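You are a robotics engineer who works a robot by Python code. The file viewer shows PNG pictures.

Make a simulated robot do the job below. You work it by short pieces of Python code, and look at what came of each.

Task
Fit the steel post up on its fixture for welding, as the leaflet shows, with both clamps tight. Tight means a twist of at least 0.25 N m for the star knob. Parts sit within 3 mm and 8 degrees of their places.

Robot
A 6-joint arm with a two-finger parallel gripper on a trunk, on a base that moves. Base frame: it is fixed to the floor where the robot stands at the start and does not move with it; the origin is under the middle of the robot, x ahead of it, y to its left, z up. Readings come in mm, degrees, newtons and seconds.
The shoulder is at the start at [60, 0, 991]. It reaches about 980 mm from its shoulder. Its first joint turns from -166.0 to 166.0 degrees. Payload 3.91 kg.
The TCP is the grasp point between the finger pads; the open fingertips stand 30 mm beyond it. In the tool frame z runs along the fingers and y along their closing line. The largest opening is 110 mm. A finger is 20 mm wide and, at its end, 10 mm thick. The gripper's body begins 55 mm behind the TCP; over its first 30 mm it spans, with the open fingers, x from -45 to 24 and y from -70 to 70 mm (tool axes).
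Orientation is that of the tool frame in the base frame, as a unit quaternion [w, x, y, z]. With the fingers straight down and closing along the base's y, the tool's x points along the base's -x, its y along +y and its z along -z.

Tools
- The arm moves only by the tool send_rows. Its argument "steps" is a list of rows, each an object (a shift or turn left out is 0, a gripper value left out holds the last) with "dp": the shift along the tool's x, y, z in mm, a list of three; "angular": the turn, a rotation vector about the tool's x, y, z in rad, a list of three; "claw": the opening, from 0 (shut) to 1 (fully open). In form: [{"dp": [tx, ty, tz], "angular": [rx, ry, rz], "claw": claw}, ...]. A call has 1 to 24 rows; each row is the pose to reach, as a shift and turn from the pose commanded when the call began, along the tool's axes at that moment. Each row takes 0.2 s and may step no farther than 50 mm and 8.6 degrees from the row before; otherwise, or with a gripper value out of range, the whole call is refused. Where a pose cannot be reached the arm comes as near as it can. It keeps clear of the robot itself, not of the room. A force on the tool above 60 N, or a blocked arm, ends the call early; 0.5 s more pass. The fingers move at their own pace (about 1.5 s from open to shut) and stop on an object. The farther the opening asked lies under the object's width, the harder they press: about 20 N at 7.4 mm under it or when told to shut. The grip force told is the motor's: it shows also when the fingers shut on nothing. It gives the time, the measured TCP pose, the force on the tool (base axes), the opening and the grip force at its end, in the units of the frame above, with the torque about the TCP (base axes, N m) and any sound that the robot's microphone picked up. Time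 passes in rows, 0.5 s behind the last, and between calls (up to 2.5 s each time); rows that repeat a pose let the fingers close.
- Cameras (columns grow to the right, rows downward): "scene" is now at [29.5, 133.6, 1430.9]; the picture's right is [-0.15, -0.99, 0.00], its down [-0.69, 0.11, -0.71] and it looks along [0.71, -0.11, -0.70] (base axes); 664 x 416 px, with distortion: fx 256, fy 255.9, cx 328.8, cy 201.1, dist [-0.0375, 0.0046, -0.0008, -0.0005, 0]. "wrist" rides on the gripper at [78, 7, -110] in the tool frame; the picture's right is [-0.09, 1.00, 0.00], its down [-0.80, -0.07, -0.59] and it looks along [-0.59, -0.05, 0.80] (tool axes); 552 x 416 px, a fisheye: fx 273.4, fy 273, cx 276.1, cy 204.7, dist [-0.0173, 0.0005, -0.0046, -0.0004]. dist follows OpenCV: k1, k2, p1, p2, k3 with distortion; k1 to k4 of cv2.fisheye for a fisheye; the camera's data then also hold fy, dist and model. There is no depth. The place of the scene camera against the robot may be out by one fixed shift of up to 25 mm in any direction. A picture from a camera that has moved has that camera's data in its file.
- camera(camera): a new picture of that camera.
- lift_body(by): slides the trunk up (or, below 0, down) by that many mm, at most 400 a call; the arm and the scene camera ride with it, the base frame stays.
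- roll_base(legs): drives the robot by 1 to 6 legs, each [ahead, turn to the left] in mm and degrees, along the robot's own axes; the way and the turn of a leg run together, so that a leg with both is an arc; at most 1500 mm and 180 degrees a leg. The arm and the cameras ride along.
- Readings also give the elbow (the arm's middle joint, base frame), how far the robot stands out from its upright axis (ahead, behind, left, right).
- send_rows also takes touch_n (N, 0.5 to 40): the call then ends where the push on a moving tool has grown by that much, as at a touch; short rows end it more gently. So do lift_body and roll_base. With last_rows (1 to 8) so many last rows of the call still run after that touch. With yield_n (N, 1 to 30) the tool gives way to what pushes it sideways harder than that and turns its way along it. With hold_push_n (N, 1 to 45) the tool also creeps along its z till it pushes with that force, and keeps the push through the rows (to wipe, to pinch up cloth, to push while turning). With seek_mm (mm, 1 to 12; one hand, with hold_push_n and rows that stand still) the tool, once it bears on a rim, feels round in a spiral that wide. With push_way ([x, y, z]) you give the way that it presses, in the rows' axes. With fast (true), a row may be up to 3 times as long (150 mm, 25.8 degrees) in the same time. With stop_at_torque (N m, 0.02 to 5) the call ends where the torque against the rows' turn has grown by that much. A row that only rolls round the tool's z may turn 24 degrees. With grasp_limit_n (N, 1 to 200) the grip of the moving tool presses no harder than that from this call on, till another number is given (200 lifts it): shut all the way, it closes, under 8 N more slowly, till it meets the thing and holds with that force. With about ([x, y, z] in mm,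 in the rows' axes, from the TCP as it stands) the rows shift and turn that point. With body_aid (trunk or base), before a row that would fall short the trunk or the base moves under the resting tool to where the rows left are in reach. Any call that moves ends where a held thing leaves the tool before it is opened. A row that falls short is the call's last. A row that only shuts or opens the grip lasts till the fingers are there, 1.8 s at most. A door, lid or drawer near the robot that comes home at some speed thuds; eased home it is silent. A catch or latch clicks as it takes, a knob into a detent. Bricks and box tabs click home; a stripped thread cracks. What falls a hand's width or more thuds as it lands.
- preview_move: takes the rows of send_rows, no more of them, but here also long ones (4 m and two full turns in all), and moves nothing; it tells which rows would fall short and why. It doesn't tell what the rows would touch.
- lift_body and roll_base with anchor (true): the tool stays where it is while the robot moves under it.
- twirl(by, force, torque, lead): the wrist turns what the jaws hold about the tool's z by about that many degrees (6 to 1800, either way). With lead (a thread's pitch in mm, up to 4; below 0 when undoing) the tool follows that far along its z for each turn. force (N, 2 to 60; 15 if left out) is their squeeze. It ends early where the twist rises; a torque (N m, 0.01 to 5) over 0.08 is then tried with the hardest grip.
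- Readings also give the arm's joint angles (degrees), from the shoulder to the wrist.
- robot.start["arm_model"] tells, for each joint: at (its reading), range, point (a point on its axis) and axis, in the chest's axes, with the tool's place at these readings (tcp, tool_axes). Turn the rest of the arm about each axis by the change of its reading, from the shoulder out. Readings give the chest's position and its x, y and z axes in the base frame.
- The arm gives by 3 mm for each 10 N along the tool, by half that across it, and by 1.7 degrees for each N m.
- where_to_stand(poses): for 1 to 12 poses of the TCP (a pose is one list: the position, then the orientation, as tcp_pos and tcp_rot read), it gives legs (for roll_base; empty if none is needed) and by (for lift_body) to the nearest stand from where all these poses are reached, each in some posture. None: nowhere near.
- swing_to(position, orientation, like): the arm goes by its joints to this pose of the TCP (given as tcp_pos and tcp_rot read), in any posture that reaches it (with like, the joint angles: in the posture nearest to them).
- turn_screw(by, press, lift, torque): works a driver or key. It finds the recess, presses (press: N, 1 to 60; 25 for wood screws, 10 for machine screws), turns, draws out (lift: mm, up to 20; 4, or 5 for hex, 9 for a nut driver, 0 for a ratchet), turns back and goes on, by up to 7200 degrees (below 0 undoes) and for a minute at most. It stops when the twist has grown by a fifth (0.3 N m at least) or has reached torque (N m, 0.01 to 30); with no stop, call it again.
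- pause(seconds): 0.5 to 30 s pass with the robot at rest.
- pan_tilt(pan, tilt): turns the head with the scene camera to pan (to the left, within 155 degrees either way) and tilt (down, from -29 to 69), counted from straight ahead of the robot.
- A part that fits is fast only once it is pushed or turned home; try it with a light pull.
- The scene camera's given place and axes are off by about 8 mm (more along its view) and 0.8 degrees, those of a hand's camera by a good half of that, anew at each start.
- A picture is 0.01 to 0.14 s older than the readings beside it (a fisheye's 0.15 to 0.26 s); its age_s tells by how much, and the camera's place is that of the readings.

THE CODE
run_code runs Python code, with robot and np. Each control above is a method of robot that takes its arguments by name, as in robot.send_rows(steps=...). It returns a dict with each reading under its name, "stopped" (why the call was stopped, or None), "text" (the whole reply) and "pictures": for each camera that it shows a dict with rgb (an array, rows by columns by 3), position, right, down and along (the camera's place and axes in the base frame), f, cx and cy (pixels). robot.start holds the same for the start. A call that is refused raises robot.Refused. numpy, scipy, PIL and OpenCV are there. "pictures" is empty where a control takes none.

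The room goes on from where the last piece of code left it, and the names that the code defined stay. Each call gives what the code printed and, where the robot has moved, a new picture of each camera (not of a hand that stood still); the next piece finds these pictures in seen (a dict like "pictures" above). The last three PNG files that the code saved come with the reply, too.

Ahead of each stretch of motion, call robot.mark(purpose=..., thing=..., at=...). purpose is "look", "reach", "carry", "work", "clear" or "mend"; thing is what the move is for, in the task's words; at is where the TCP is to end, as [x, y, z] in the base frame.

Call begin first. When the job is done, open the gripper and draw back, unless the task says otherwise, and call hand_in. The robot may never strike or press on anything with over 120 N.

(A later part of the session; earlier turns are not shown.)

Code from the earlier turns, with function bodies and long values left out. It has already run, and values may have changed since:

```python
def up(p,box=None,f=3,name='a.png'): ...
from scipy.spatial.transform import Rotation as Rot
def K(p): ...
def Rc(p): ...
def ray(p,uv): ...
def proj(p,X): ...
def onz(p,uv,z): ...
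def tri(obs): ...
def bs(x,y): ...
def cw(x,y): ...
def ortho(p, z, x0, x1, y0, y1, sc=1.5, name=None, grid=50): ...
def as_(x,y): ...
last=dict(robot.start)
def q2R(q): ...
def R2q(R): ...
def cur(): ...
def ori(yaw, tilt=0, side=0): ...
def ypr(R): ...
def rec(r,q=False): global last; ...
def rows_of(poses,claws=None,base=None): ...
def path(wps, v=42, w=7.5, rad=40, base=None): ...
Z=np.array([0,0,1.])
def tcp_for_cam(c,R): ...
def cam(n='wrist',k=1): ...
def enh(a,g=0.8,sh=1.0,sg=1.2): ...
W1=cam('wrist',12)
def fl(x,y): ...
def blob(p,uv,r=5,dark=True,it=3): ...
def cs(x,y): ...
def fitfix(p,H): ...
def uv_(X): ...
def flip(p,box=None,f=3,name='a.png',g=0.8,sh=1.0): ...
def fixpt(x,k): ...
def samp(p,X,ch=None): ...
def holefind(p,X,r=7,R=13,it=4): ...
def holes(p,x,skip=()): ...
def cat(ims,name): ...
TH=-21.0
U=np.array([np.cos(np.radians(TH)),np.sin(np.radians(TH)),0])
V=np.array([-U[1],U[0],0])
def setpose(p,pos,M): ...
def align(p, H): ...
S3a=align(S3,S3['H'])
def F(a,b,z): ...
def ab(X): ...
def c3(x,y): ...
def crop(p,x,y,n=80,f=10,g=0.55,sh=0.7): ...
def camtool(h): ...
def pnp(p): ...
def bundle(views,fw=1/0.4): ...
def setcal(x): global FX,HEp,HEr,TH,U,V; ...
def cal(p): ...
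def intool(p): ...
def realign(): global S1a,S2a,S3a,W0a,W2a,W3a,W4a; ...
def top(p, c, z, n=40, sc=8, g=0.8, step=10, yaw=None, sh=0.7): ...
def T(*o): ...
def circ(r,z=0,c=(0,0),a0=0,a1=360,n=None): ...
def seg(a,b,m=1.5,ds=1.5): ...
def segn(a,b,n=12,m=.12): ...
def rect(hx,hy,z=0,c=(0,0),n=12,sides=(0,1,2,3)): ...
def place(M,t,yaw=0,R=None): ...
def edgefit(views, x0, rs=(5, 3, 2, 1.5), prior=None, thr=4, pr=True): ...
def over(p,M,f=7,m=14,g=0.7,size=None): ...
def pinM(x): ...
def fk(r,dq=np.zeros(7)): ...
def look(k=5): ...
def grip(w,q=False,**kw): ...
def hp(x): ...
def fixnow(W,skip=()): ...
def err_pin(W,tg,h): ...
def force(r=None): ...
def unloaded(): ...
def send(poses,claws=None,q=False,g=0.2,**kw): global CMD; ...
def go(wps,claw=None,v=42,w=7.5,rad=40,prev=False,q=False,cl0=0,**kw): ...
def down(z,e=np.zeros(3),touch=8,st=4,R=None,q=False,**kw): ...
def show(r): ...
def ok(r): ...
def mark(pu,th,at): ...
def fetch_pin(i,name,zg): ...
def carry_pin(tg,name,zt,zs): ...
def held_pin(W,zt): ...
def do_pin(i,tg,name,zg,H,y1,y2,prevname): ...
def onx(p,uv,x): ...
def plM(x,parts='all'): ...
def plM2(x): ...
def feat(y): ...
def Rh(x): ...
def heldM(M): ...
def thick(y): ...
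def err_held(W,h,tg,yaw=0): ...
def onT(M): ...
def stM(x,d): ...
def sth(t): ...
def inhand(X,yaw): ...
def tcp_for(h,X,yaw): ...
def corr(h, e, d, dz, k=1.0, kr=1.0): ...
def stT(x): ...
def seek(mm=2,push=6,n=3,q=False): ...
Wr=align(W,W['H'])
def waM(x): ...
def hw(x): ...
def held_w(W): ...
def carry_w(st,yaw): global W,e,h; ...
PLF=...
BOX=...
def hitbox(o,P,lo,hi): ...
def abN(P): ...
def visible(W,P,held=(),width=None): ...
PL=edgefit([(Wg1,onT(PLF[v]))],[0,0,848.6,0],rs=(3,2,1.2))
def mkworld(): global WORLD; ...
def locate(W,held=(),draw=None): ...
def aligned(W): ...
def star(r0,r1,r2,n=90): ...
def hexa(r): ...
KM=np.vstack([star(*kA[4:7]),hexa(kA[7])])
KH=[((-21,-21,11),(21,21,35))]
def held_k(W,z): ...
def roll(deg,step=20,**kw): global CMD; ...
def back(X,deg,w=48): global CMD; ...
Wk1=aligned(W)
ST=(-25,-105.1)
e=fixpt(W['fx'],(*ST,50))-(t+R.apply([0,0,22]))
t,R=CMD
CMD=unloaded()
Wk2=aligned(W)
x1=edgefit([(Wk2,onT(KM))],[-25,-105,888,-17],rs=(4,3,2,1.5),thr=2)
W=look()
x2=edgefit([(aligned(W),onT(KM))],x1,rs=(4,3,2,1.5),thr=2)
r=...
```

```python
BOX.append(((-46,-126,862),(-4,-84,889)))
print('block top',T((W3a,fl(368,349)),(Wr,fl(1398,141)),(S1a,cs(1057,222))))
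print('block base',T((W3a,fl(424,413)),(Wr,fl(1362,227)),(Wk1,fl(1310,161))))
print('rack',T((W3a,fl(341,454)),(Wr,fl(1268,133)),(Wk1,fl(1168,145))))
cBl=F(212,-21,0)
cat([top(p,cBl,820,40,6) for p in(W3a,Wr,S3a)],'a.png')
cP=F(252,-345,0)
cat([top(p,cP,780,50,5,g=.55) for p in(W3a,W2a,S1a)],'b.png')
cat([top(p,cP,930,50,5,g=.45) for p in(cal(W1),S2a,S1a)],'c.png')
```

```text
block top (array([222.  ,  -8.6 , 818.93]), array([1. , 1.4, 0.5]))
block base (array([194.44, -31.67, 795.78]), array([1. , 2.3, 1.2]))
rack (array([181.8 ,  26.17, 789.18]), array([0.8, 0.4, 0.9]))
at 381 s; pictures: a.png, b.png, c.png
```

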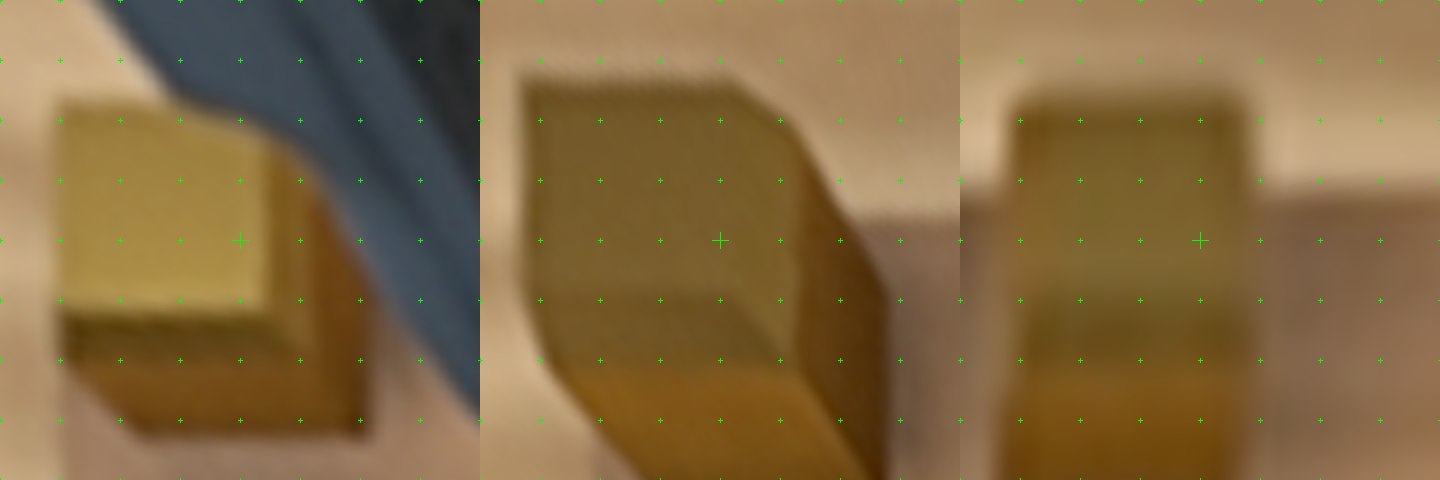

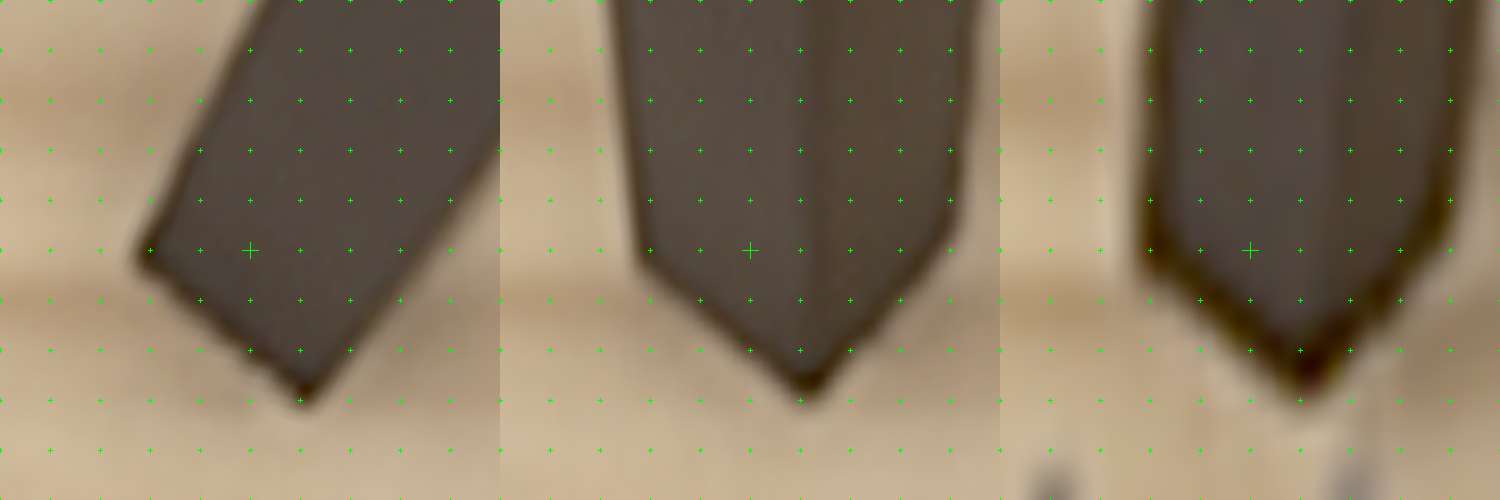

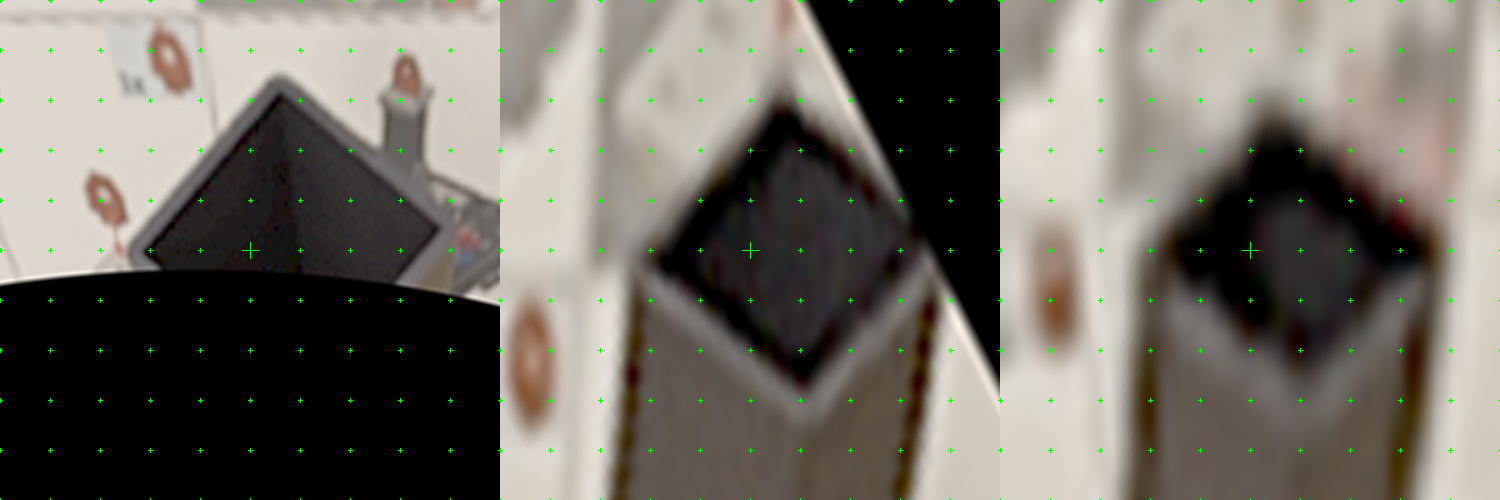

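```python
mark('clear','star knob',CMD[0]+Z*45);r=grip(54);CMD=unloaded()
gL=F(216,-11,828);mark('reach','centring block',gL)
ok(go([(np.r_[CMD[0][:2],945],None),(gL+Z*95,ori(TH)),(gL+Z*38,None)],rad=35,claw=58,cl0=3,v=38))
W=look();flip(W)
def blT(x): return onT(rect(x[4],x[4],n=14))(x)
print(ab(onz(W,(281,170),822)))
top(W,gL,822,40,8).save('b.png')
```

```text
t 381.6 ab [-25.2, -105.7, 901.7] ypr [19.76, -0.69, -0.01] F [-0.27, 0.17, 0.28] M [-0.03, -0.01, -0.02] w 54.1 g 0.1 stop None
t 384.4 ab [217.2, -10.4, 865.9] ypr [-0.08, 0.06, -0.34] F [-0.3, 0.1, -0.2] M [0.01, -0.02, -0.01] w 58.1 g 0.1 stop None
[224.22 -11.34 822.  ]
at 385 s; pictures: scene, wrist, a.png, b.png
```

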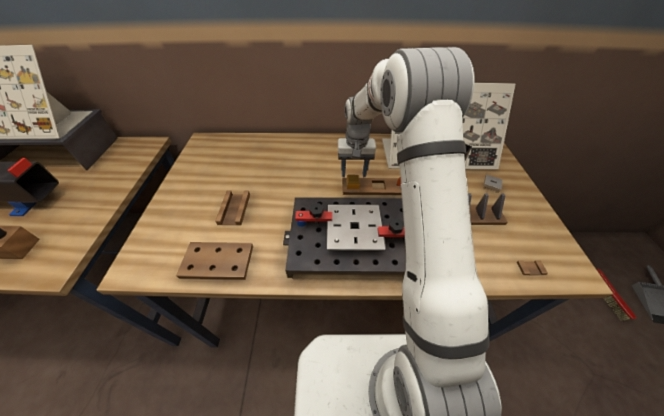

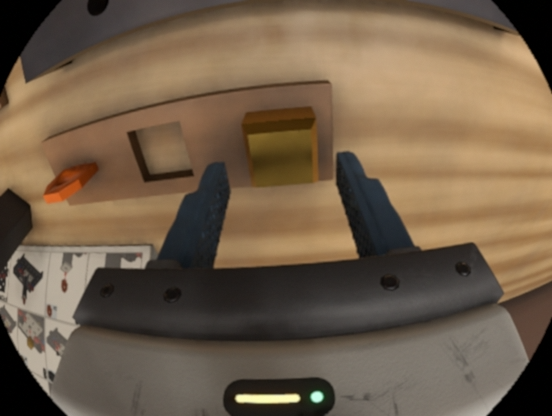

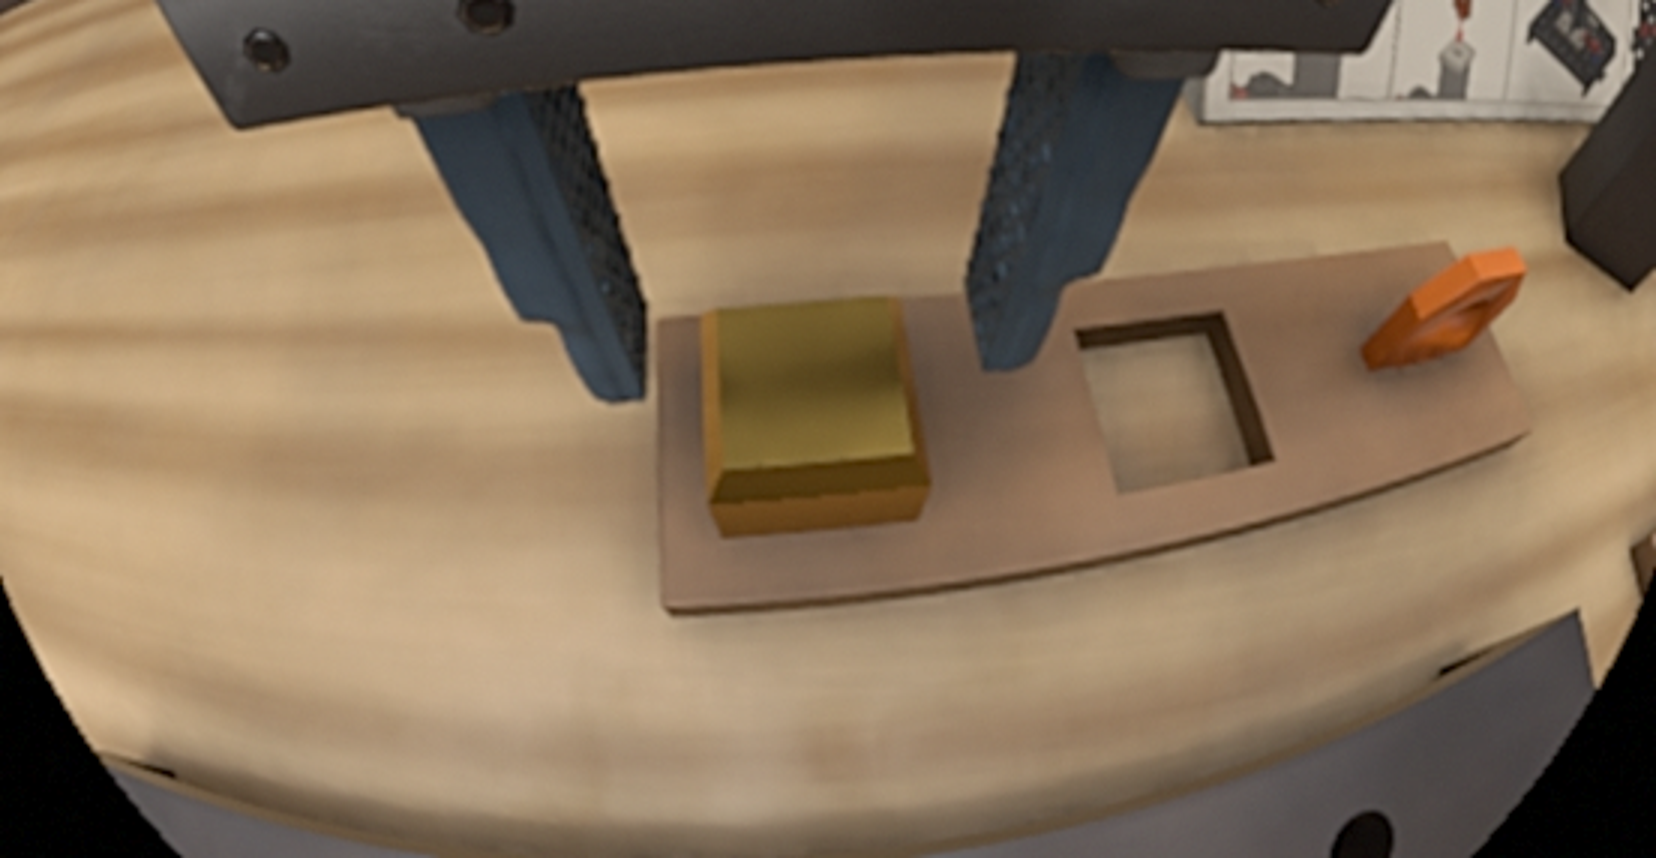

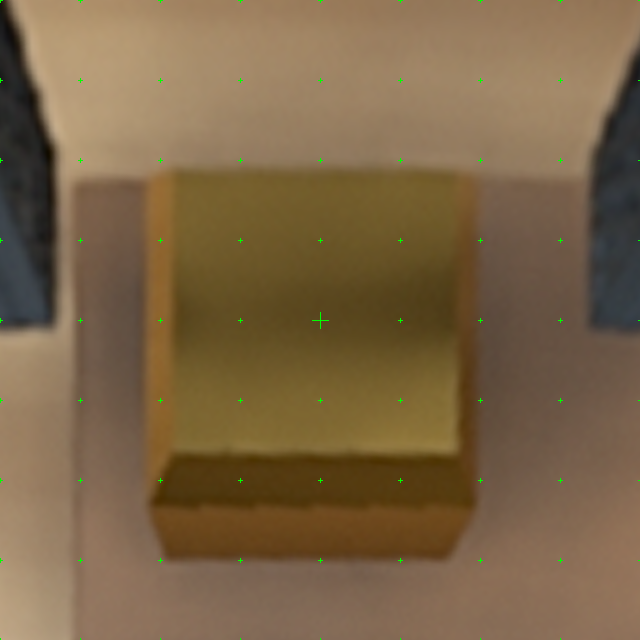

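```python
Wbl=W
x=edgefit([(W,blT),(W3a,lambda x:onT(rect(x[4],x[4],n=14,sides=(1,2,3)))(x)),(Wr,lambda x:onT(rect(x[4],x[4],n=14,sides=(0,1)))(x))],[217,-10.4,822,0,17.7],rs=(3,2,1.5))
def blM(d):
    a,b,c_,H=d
    return np.vstack([rect(a,a,n=14),rect(b,b,-c_,n=14,sides=(2,)),rect(b,b,-H,n=14,sides=(2,)),segn((-b,b,-c_),(-b,b,-H),6),segn((-b,-b,-c_),(-b,-b,-H),6),segn((-b,b,-c_),(0,b,-c_),8),segn((-b,-b,-c_),(0,-b,-c_),8)])
zb=x[2]
y=edgefit([(W,lambda y:onT(blM(y[3:]))([y[0],y[1],zb,y[2]]))],[x[0],x[1],x[3],x[4],21,6,30],rs=(3,2,1.5));BD=y[3:];xbk=np.array([y[0],y[1],zb,y[2]])
over(W,onT(blM(BD))(xbk),size=500).save('b.png')
e=F(*xbk[:3])-cur()[0];print(e)
R=ori(TH+xbk[3])
ok(go([(np.r_[(CMD[0]+e*.7)[:2],850],R),(np.r_[(CMD[0]+e*.7)[:2],826],R)],v=18))
r=grip(0)
W=look();hb=edgefit([(intool(W),heldM(blM(BD)[:-16]))],inhand(F(*xbk[:3]),TH+xbk[3]),rs=(4,3,2,1.5),prior=[9,9,.01,9,.01,.01]);over(intool(W),heldM(blM(BD))(hb),size=500).save('a.png')
```

```text
fit [215.67 -10.27 824.82   0.05  17.49] n [50, 42, 28] med 0.15
fit [215.72 -10.25  -0.14  17.5   21.39   8.06  32.  ] n [105] med 0.11
[ -1.12   0.81 -41.48]
t 386.2 ab [216.1, -10.4, 826.0] ypr [-0.08, 0.06, -0.34] F [-0.7, 0.7, -0.6] M [-0.02, 0.01, 0.0] w 58.1 g 0.0 stop None
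t 387.4 ab [216.5, -10.6, 825.8] ypr [-0.08, -0.0, 0.0] F [0.05, -0.02, 0.24] M [0.05, -0.1, 0.0] w 42.4 g 20.6 stop None
fit [ 0.25 -0.06  0.98 -0.11  0.    0.  ] n [95] med 0.08
at 388 s; pictures: scene, wrist, b.png, a.png
```

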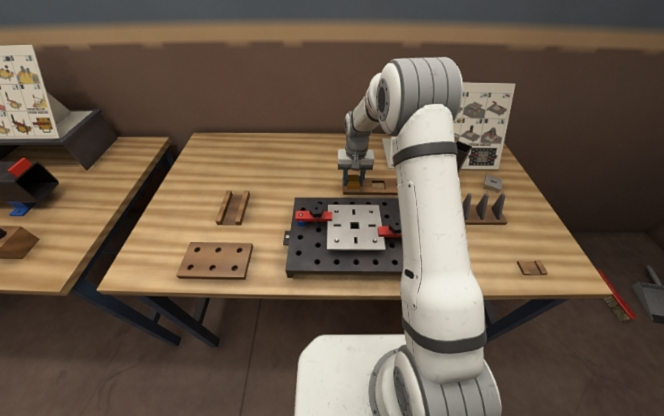

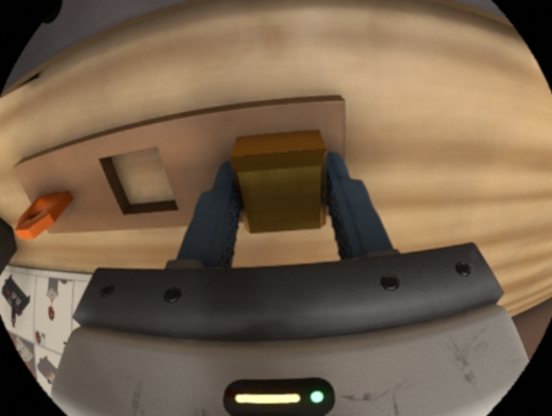

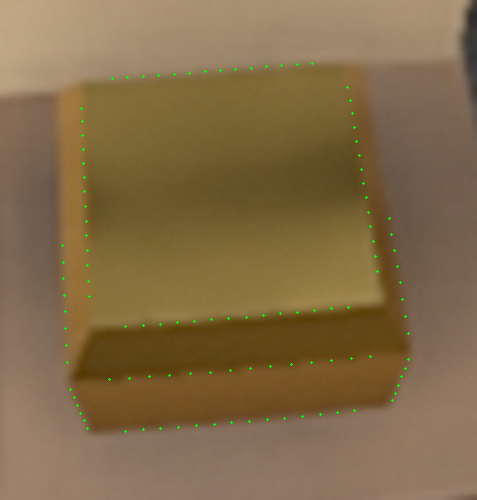

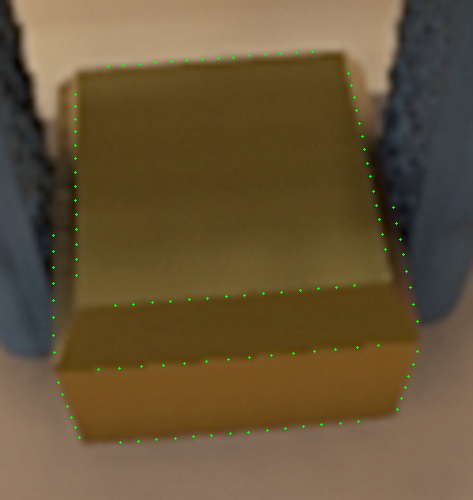

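```python
def locplate(W,held=(),draw=None,M=None):
    M=PLF if M is None else M
    v=visible(W,onT(M)(PL)[:,:3],held);x=edgefit([(W,onT(M[v]))],PL,rs=(5,3,2,1.3),pr=False);W['pl']=x;print('plate',v.sum(),x-PL)
    if draw:over(W,onT(M[v])(x),size=1300).save(draw)
    return x
def err_pl(W,h,tg,yaw=0,off=(0,0,0)):
    x=W['pl'];t,R=W['tcp'];Rw=R*Rh(h);c=t+R.apply(h[:3])+Rw.apply(off);e=F(*x[:3])+Rot.from_euler('z',TH+x[3],degrees=True).apply(tg)-c
    d=(Rot.from_euler('z',TH+x[3]+yaw,degrees=True).inv()*Rw).as_euler('ZYX',degrees=True)
    print('err ab',np.array([e@U,e@V,e[2]]),'part yaw,pitch,roll',d);return e,d
mark('carry','centring block',F(PL[0],PL[1],882))
ok(go([(np.r_[CMD[0][:2],920],None),(F(PL[0]+.25,PL[1],925),ori(TH)),(F(PL[0]+.25,PL[1],900),None)],rad=35,v=34))
BH=[((-23,-23,0),(23,23,35))]
W=look();hb=edgefit([(intool(W),heldM(blM(BD)[:-16]))],hb,rs=(3,2,1.5),prior=[9,9,.01,9,.01,.01]);locplate(W,BH,'a.png');e,d=err_pl(W,hb,(0,0,32));locate(W,BH);show(last)
```

```text
t 390.7 ab [-0.3, 0.9, 897.7] ypr [-0.08, -0.0, 0.0] F [0.4, 0.5, -4.3] M [0.0, -0.03, 0.02] w 42.4 g 20.1 stop None
fit [ 0.29 -0.01  0.98 -0.02  0.    0.  ] n [96] med 0.1
plate 154 [ 0.6   0.02 -1.62 -0.01]
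err ab [ -0.02  -1.   -17.98] part yaw,pitch,roll [-0.04  0.    0.  ]
located 420 [ 0.6  -0.21 -1.59 -0.03 -0.03  0.01]
t 391.2 ab [-0.0, 0.7, 898.2] ypr [-0.08, -0.0, 0.0] F [0.06, -0.11, -4.94] M [0.01, 0.02, 0.02] w 42.4 g 19.6 stop None
at 391 s; pictures: scene, wrist, a.png
```

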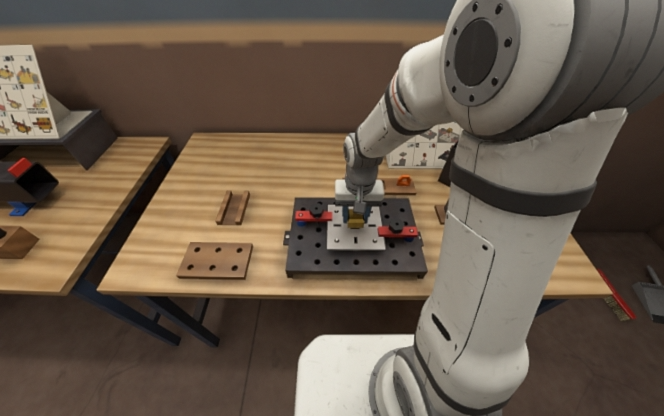

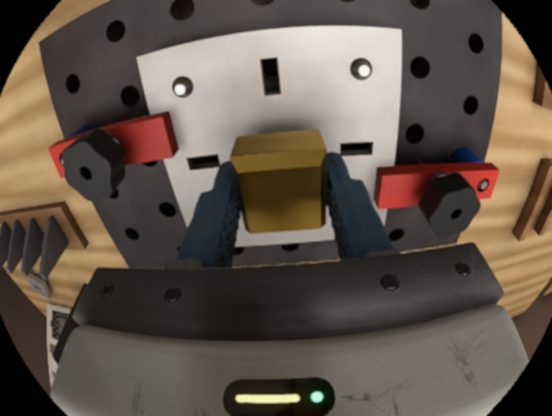

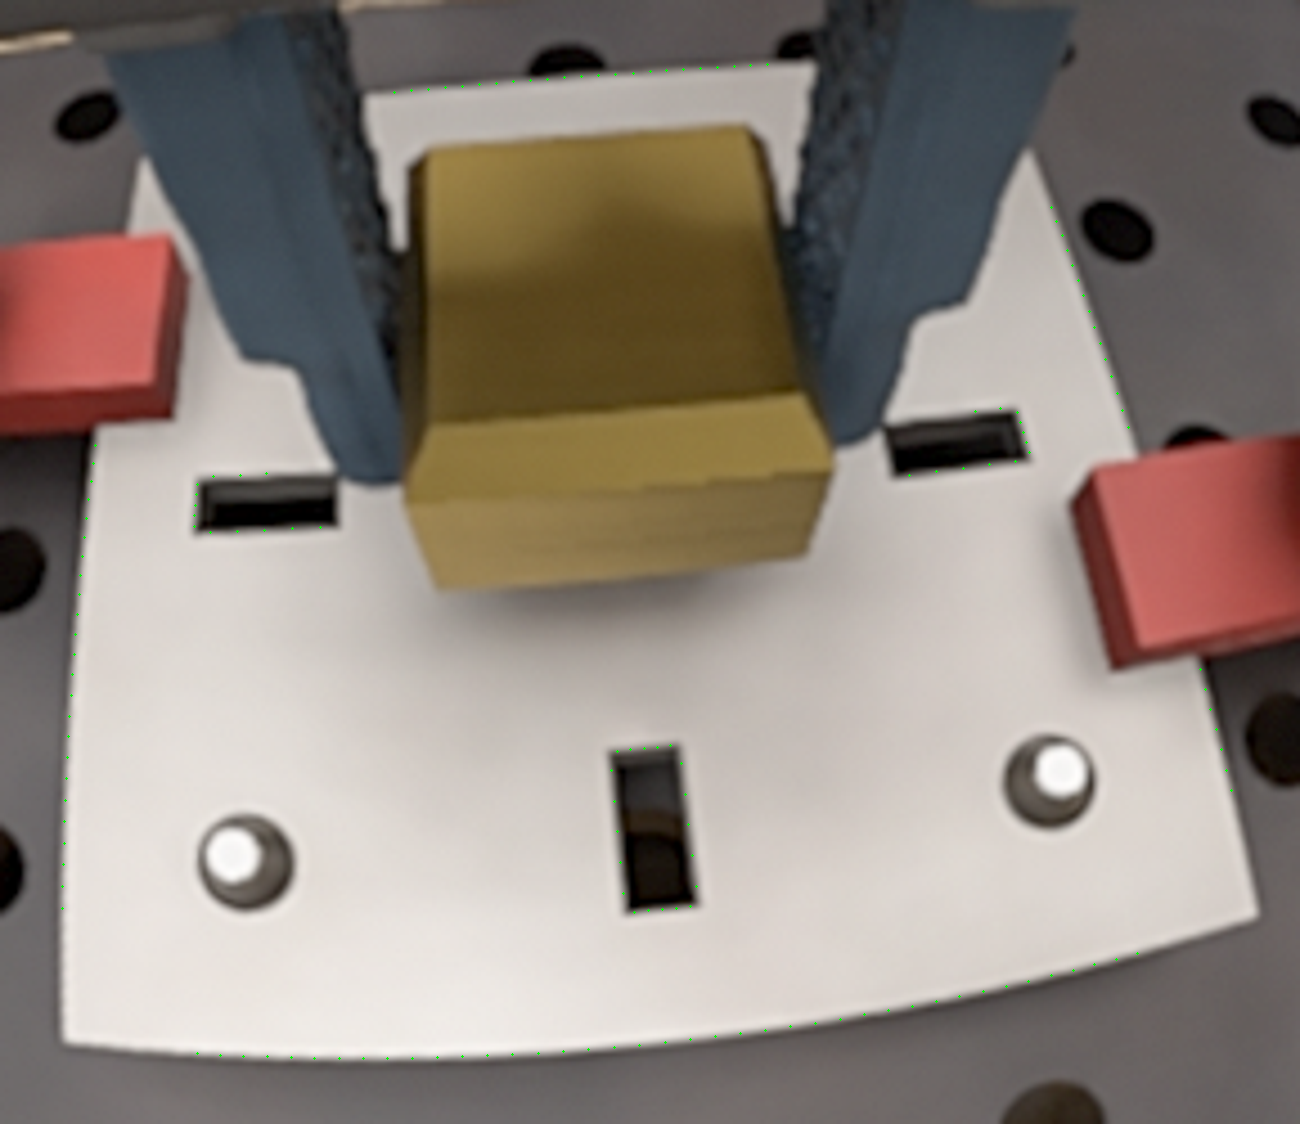

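```python
r=down(CMD[0][2]+e[2]-4,e*.8,touch=10,st=3)
W=look();locplate(W,BH);e,d=err_pl(W,hb,(0,0,32));show(last)
```

```text
t 393.0 ab [-0.2, -0.2, 881.0] ypr [-0.08, 0.11, 0.02] F [0.0, 0.7, 4.6] M [0.06, 0.16, 0.03] w 42.4 g 19.7 stop None
plate 137 [ 0.59  0.48 -0.46 -0.03]
err ab [0.14 0.39 0.38] part yaw,pitch,roll [-0.02  0.    0.  ]
t 393.5 ab [-0.2, -0.2, 881.0] ypr [-0.08, -0.0, 0.0] F [-0.85, 0.4, 3.36] M [-0.06, -0.06, 0.02] w 42.4 g 20.3 stop None
at 394 s; pictures: scene, wrist
```

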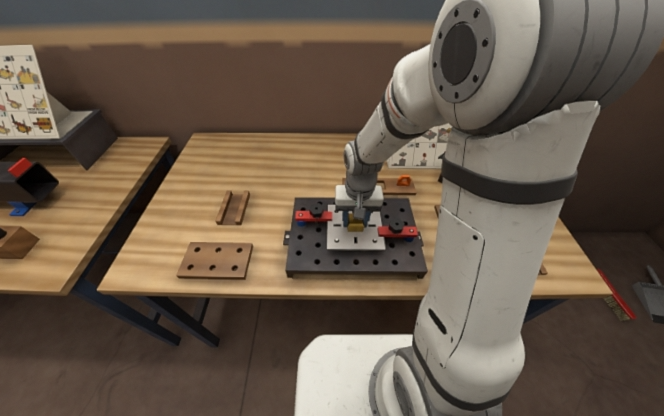

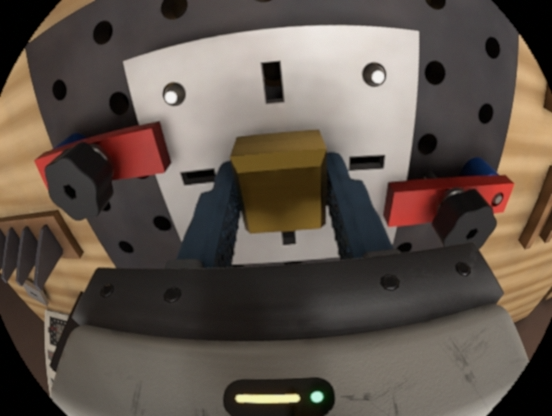

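```python
Wbk=W;flip(W,(20,155,190,255),7,'c.png',g=.6)
mark('clear','centring block',CMD[0]+Z*50);r=grip(56);CMD=unloaded()
gP=F(253,-354,930);mark('reach','steel post',gP)
ok(go([(np.r_[CMD[0][:2],950],None),(F(170,-240,1010),ori(TH-30)),(gP+Z*68,ori(TH-41)),(gP+Z*48,None)],rad=35,claw=70,cl0=3,v=38))
W=look();flip(W)
top(W,gP,930,45,8,g=.5,yaw=TH-41).save('b.png')
```

```text
t 394.6 ab [0.1, -0.1, 880.9] ypr [-0.08, -0.0, 0.0] F [-0.33, -0.35, -1.5] M [0.02, 0.01, -0.02] w 56.4 g 0.1 stop None
t 398.2 ab [253.3, -354.6, 973.6] ypr [-40.67, -0.26, -0.02] F [0.0, 0.4, 0.6] M [0.01, -0.03, 0.02] w 70.3 g 0.0 stop None
at 399 s; pictures: scene, wrist, c.png, a.png, b.png
```

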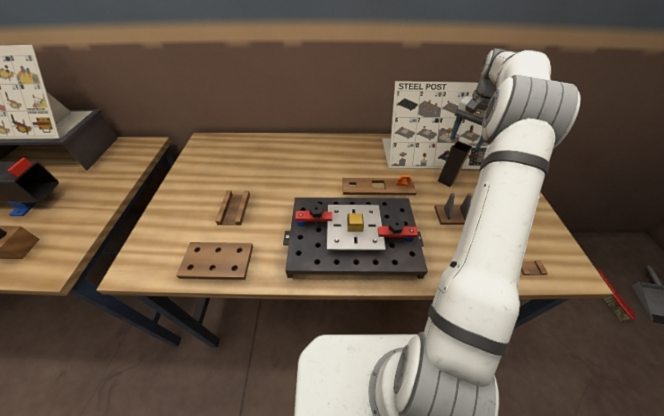

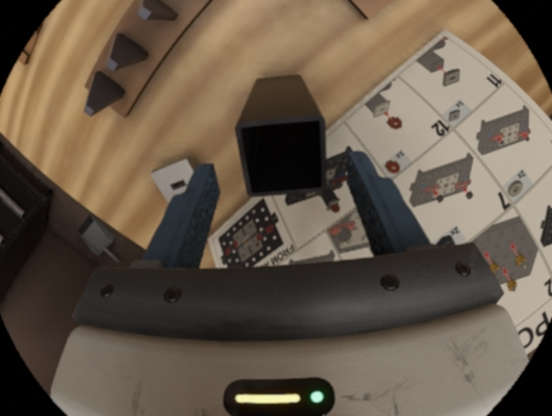

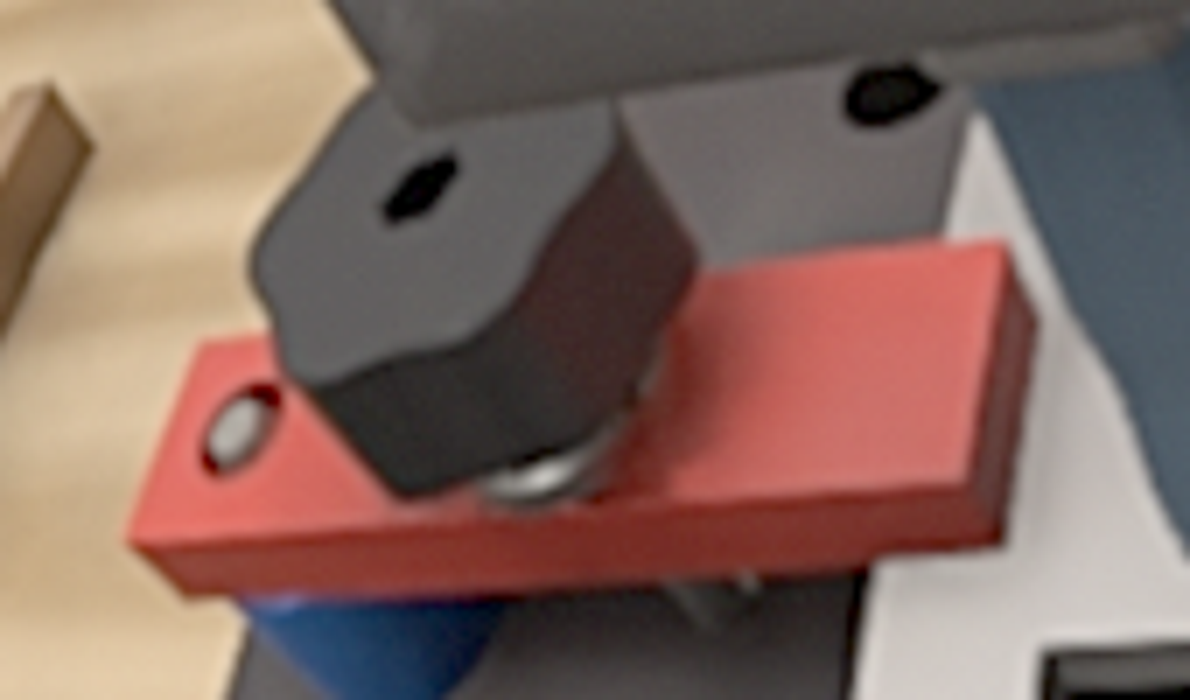

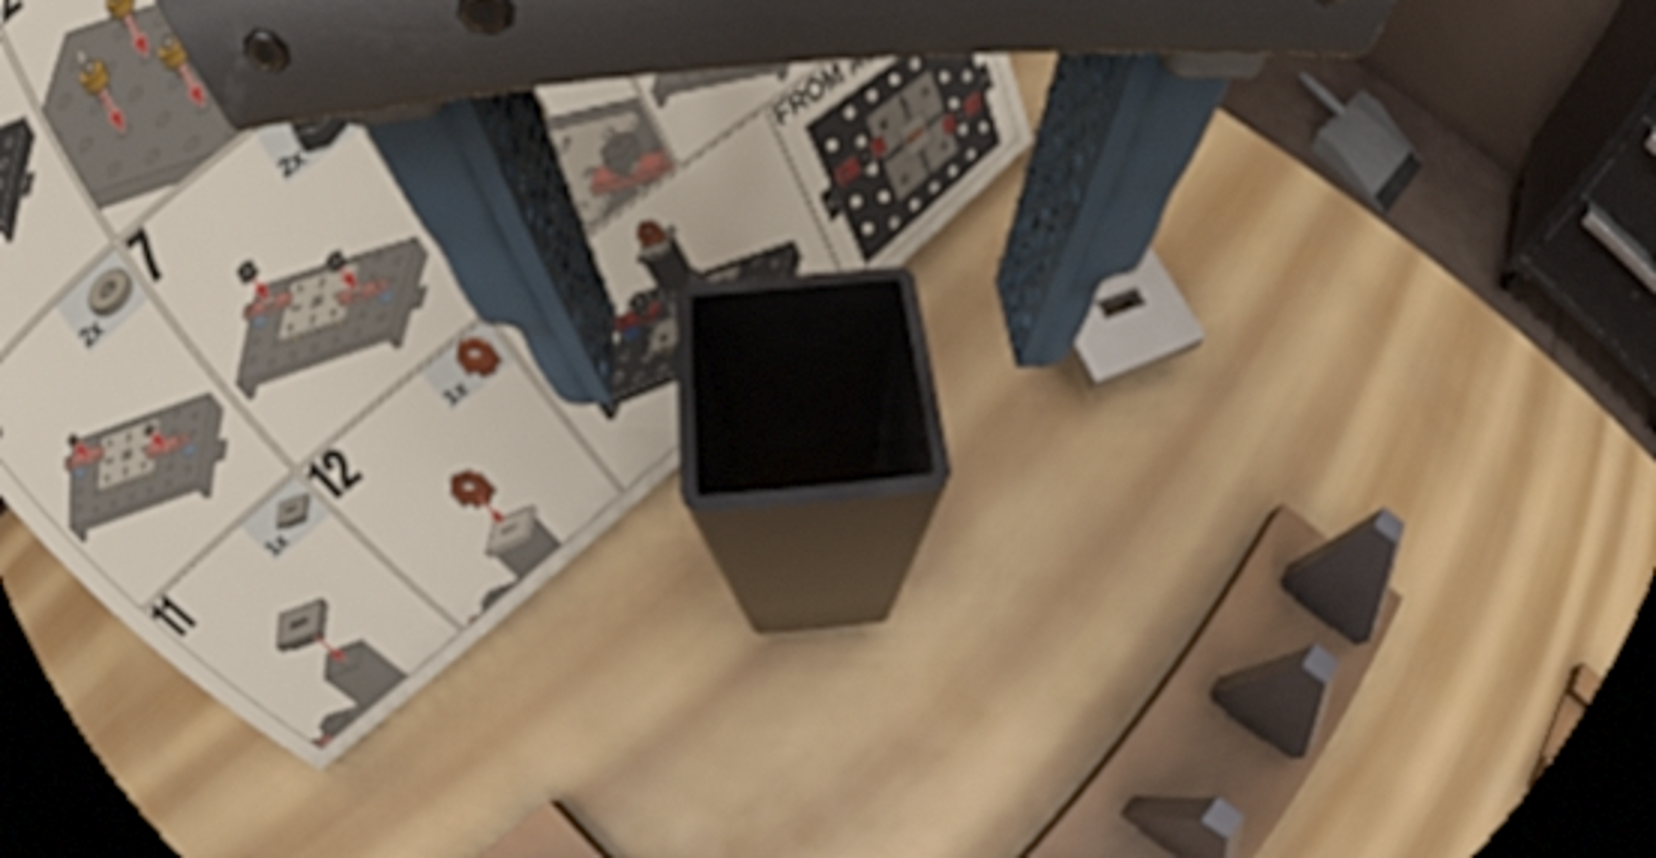

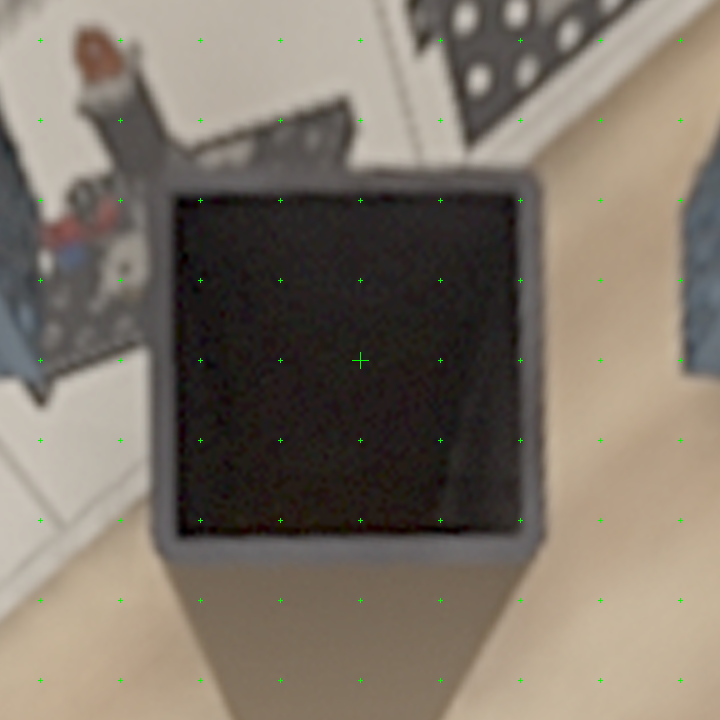

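```python
Wpo=W
def poM(d):
    i,o,H=d
    return np.vstack([rect(i,i,n=16),rect(o,o,n=14,sides=(0,1,3)),rect(o,o,-H,n=14,sides=(2,))])
y=edgefit([(W,lambda y:onT(poM([y[4],25,y[2]-780]))(y))],[253.5,-352.7,929.5,-40.7,22],rs=(3,2,1.5));over(W,onT(poM([y[4],25,y[2]-780]))(y),size=600).save('b.png')
PD=[y[4],25,150];e=F(*y[:3])-cur()[0];print(e,ab(CMD[0]),ab(cur()[0]))
R=ori(TH+y[3]-.2,.2)
dz=y[2]-cur()[0][2]
ok(go([(CMD[0]+np.r_[e[:2]*.8,dz*.35],R),(CMD[0]+np.r_[e[:2]*.8,dz],R)],v=18))
r=grip(0)
PM=np.vstack([rect(PD[0],PD[0],n=16),rect(25,25,-150,n=20,sides=(2,)),segn((-23.5,25,-40),(-23.5,25,-150),15),segn((-23.5,-25,-40),(-23.5,-25,-150),15)])
W=look();hpo=edgefit([(intool(W),heldM(PM))],inhand(F(*y[:3]),TH+y[3]),rs=(4,3,2,1.5));over(intool(W),heldM(PM)(hpo),size=600).save('a.png');print(inhand(F(*y[:3]),TH+y[3]))
```

```text
fit [ 253.74 -352.47  929.75  -40.44   21.79] n [115] med 0.14
[  0.7    1.71 -43.35] [ 253.06 -354.13  977.08] [ 253.71 -354.32  973.1 ]
t 400.2 ab [253.8, -353.0, 929.6] ypr [-40.67, -0.26, -0.02] F [-0.3, -0.7, 0.6] M [0.01, 0.02, 0.01] w 70.3 g 0.0 stop None
t 401.9 ab [253.5, -352.9, 929.2] ypr [-40.67, -0.2, -0.12] F [-0.36, 0.43, -0.18] M [0.0, 0.02, 0.02] w 49.8 g 19.9 stop None
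fit [-0.12 -0.04 -0.62  0.27 -0.21  0.75] n [95] med 0.13
[ 0.09  0.5  -0.55  0.23 -0.2   0.12]
at 402 s; pictures: scene, wrist, b.png, a.png
```

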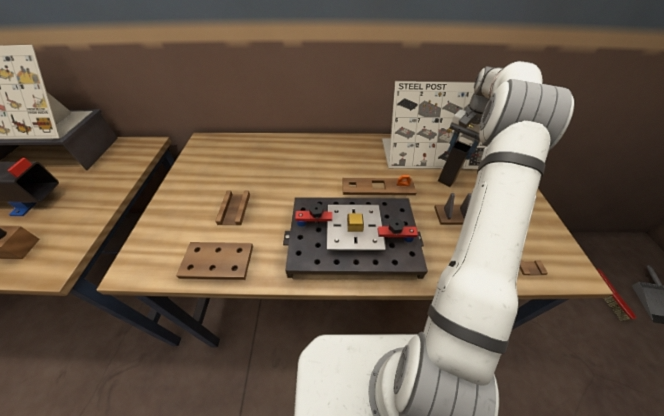

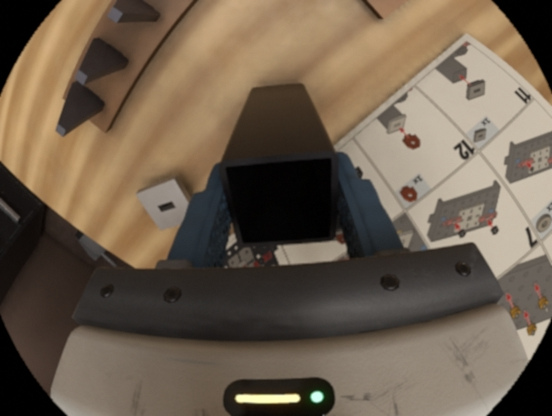

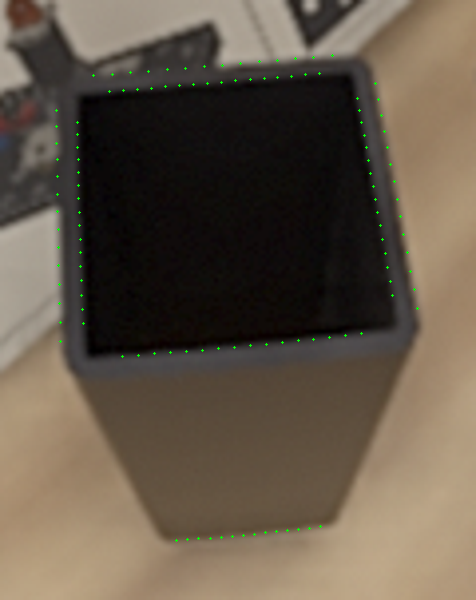

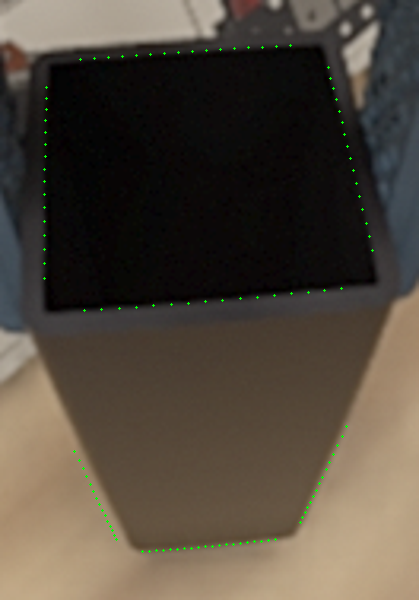

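```python
Wcap=W
def PMf(w): return np.vstack([rect(PD[0],PD[0],n=16),rect(25,25,-150,n=20,sides=(2,)),segn((-24,w,-40),(-24,w,-150),15),segn((-24,-w,-40),(-24,-w,-150),15)])
y=edgefit([(intool(W),lambda y:heldM(PMf(y[6]))(y[:6]))],np.r_[hpo[:5],0,24],rs=(3,2,1.5));PM=PMf(y[6]);hpo=y[:6]
mark('carry','steel post',F(PL[0],PL[1],998))
ok(go([(np.r_[CMD[0][:2],1035]-U*8,None),(F(100,-130,1065),ori(TH-15)),(F(PL[0],PL[1],1065),ori(TH-.2)),(F(PL[0],PL[1],1043),None)],rad=35,v=32))
PH=[((-27,-27,-2),(27,27,152))];BOX.append(((-24,-23,848.9),(22,23,882)))
W=look();hpo=edgefit([(intool(W),heldM(PM))],hpo,rs=(4,3,2,1.5));locplate(W,PH,'a.png');e,d=err_pl(W,hpo,(0,0,0),0,(0,0,-150));locate(W,PH);show(last)
over(intool(W),heldM(PM)(hpo),size=600).save('b.png')
```

```text
fit [-0.1  -0.   -0.64  0.08 -0.21  0.14 23.63] n [111] med 0.1
t 406.9 ab [-0.1, -1.5, 1040.9] ypr [-0.2, -0.09, -0.13] F [0.5, 0.2, -6.7] M [-0.03, -0.01, -0.02] w 49.8 g 20.0 stop None
fit [-0.26  0.01 -0.31  0.03 -0.06  0.1 ] n [108] med 0.15
plate 136 [ 0.52 -1.17  0.05 -0.16]
err ab [ -0.29   0.14 -42.51] part yaw,pitch,roll [ 0.05  0.03 -0.04]
located 476 [-0.02 -1.26 -0.04 -0.17  0.02 -0.  ]
t 407.4 ab [-0.3, -1.5, 1041.1] ypr [-0.2, -0.09, -0.13] F [0.24, 0.1, -6.17] M [-0.04, 0.01, 0.01] w 49.8 g 19.6 stop None
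at 407 s; pictures: scene, wrist, a.png, b.png
```

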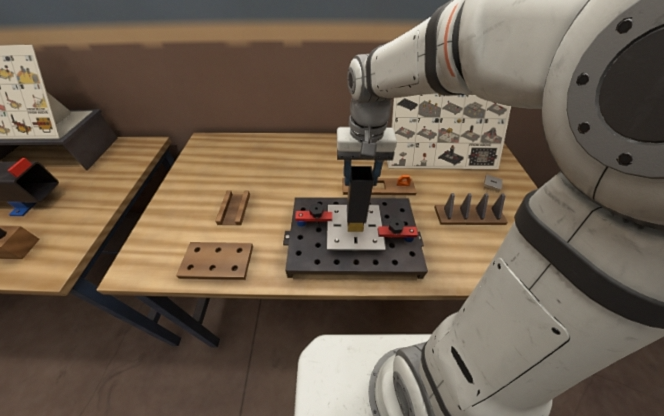

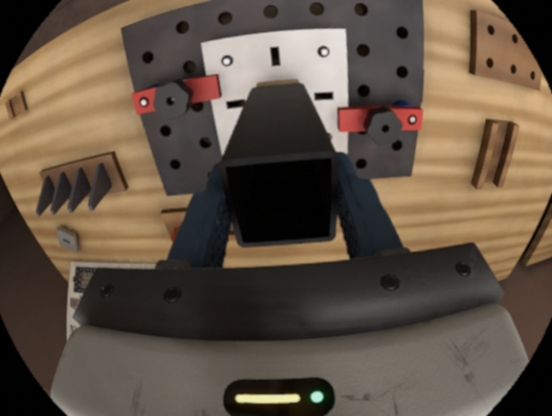

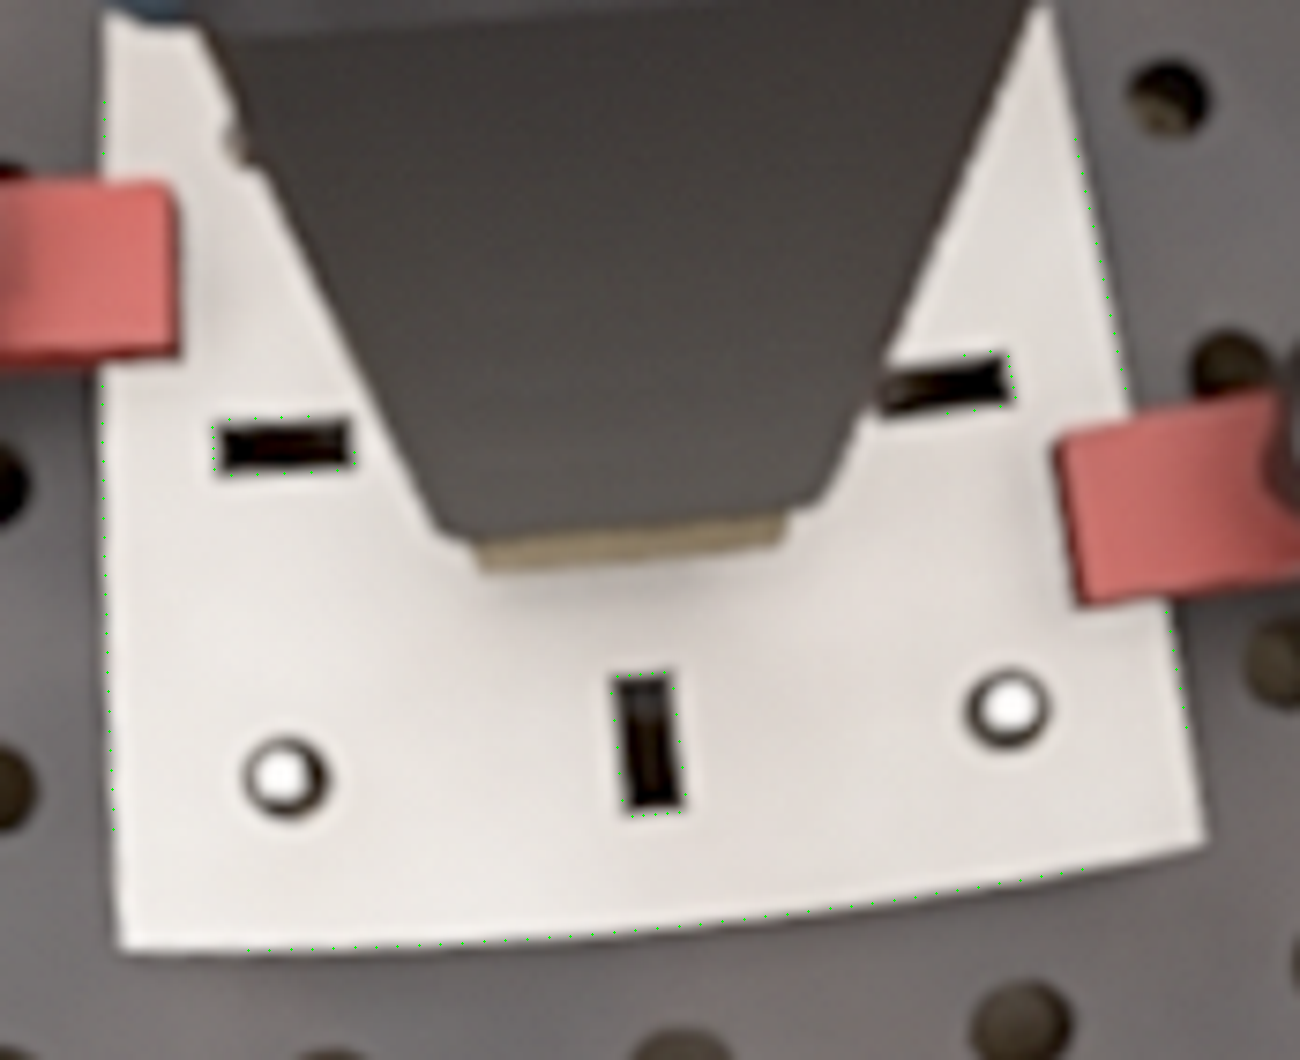

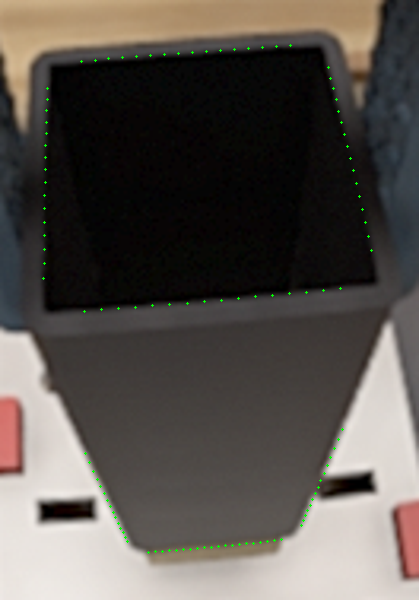

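```python
Whi=aligned(W)
r=down(CMD[0][2]+e[2]-4,e*0,touch=12,st=4)
W=look();hpo=edgefit([(intool(W),heldM(PM))],hpo,rs=(4,3,2,1.5));locplate(W,PH);e,d=err_pl(W,hpo,(0,0,0),0,(0,0,-150));show(last)
```

```text
t 410.1 ab [-1.7, 0.5, 998.4] ypr [-0.2, 0.02, -0.11] F [0.3, -1.2, 3.0] M [0.0, 0.0, -0.03] w 49.8 g 20.3 stop None
fit [-0.32  0.02 -0.25 -0.12 -0.18  0.08] n [107] med 0.12
plate 132 [-0.63  0.15 -0.1  -0.16]
err ab [-0.79 -0.49  0.1 ] part yaw,pitch,roll [-0.11 -0.2  -0.04]
t 410.6 ab [-1.6, 0.4, 998.4] ypr [-0.2, 0.02, -0.11] F [1.62, -0.56, 2.29] M [0.0, 0.03, 0.02] w 49.8 g 19.9 stop None
at 411 s; pictures: scene, wrist
```

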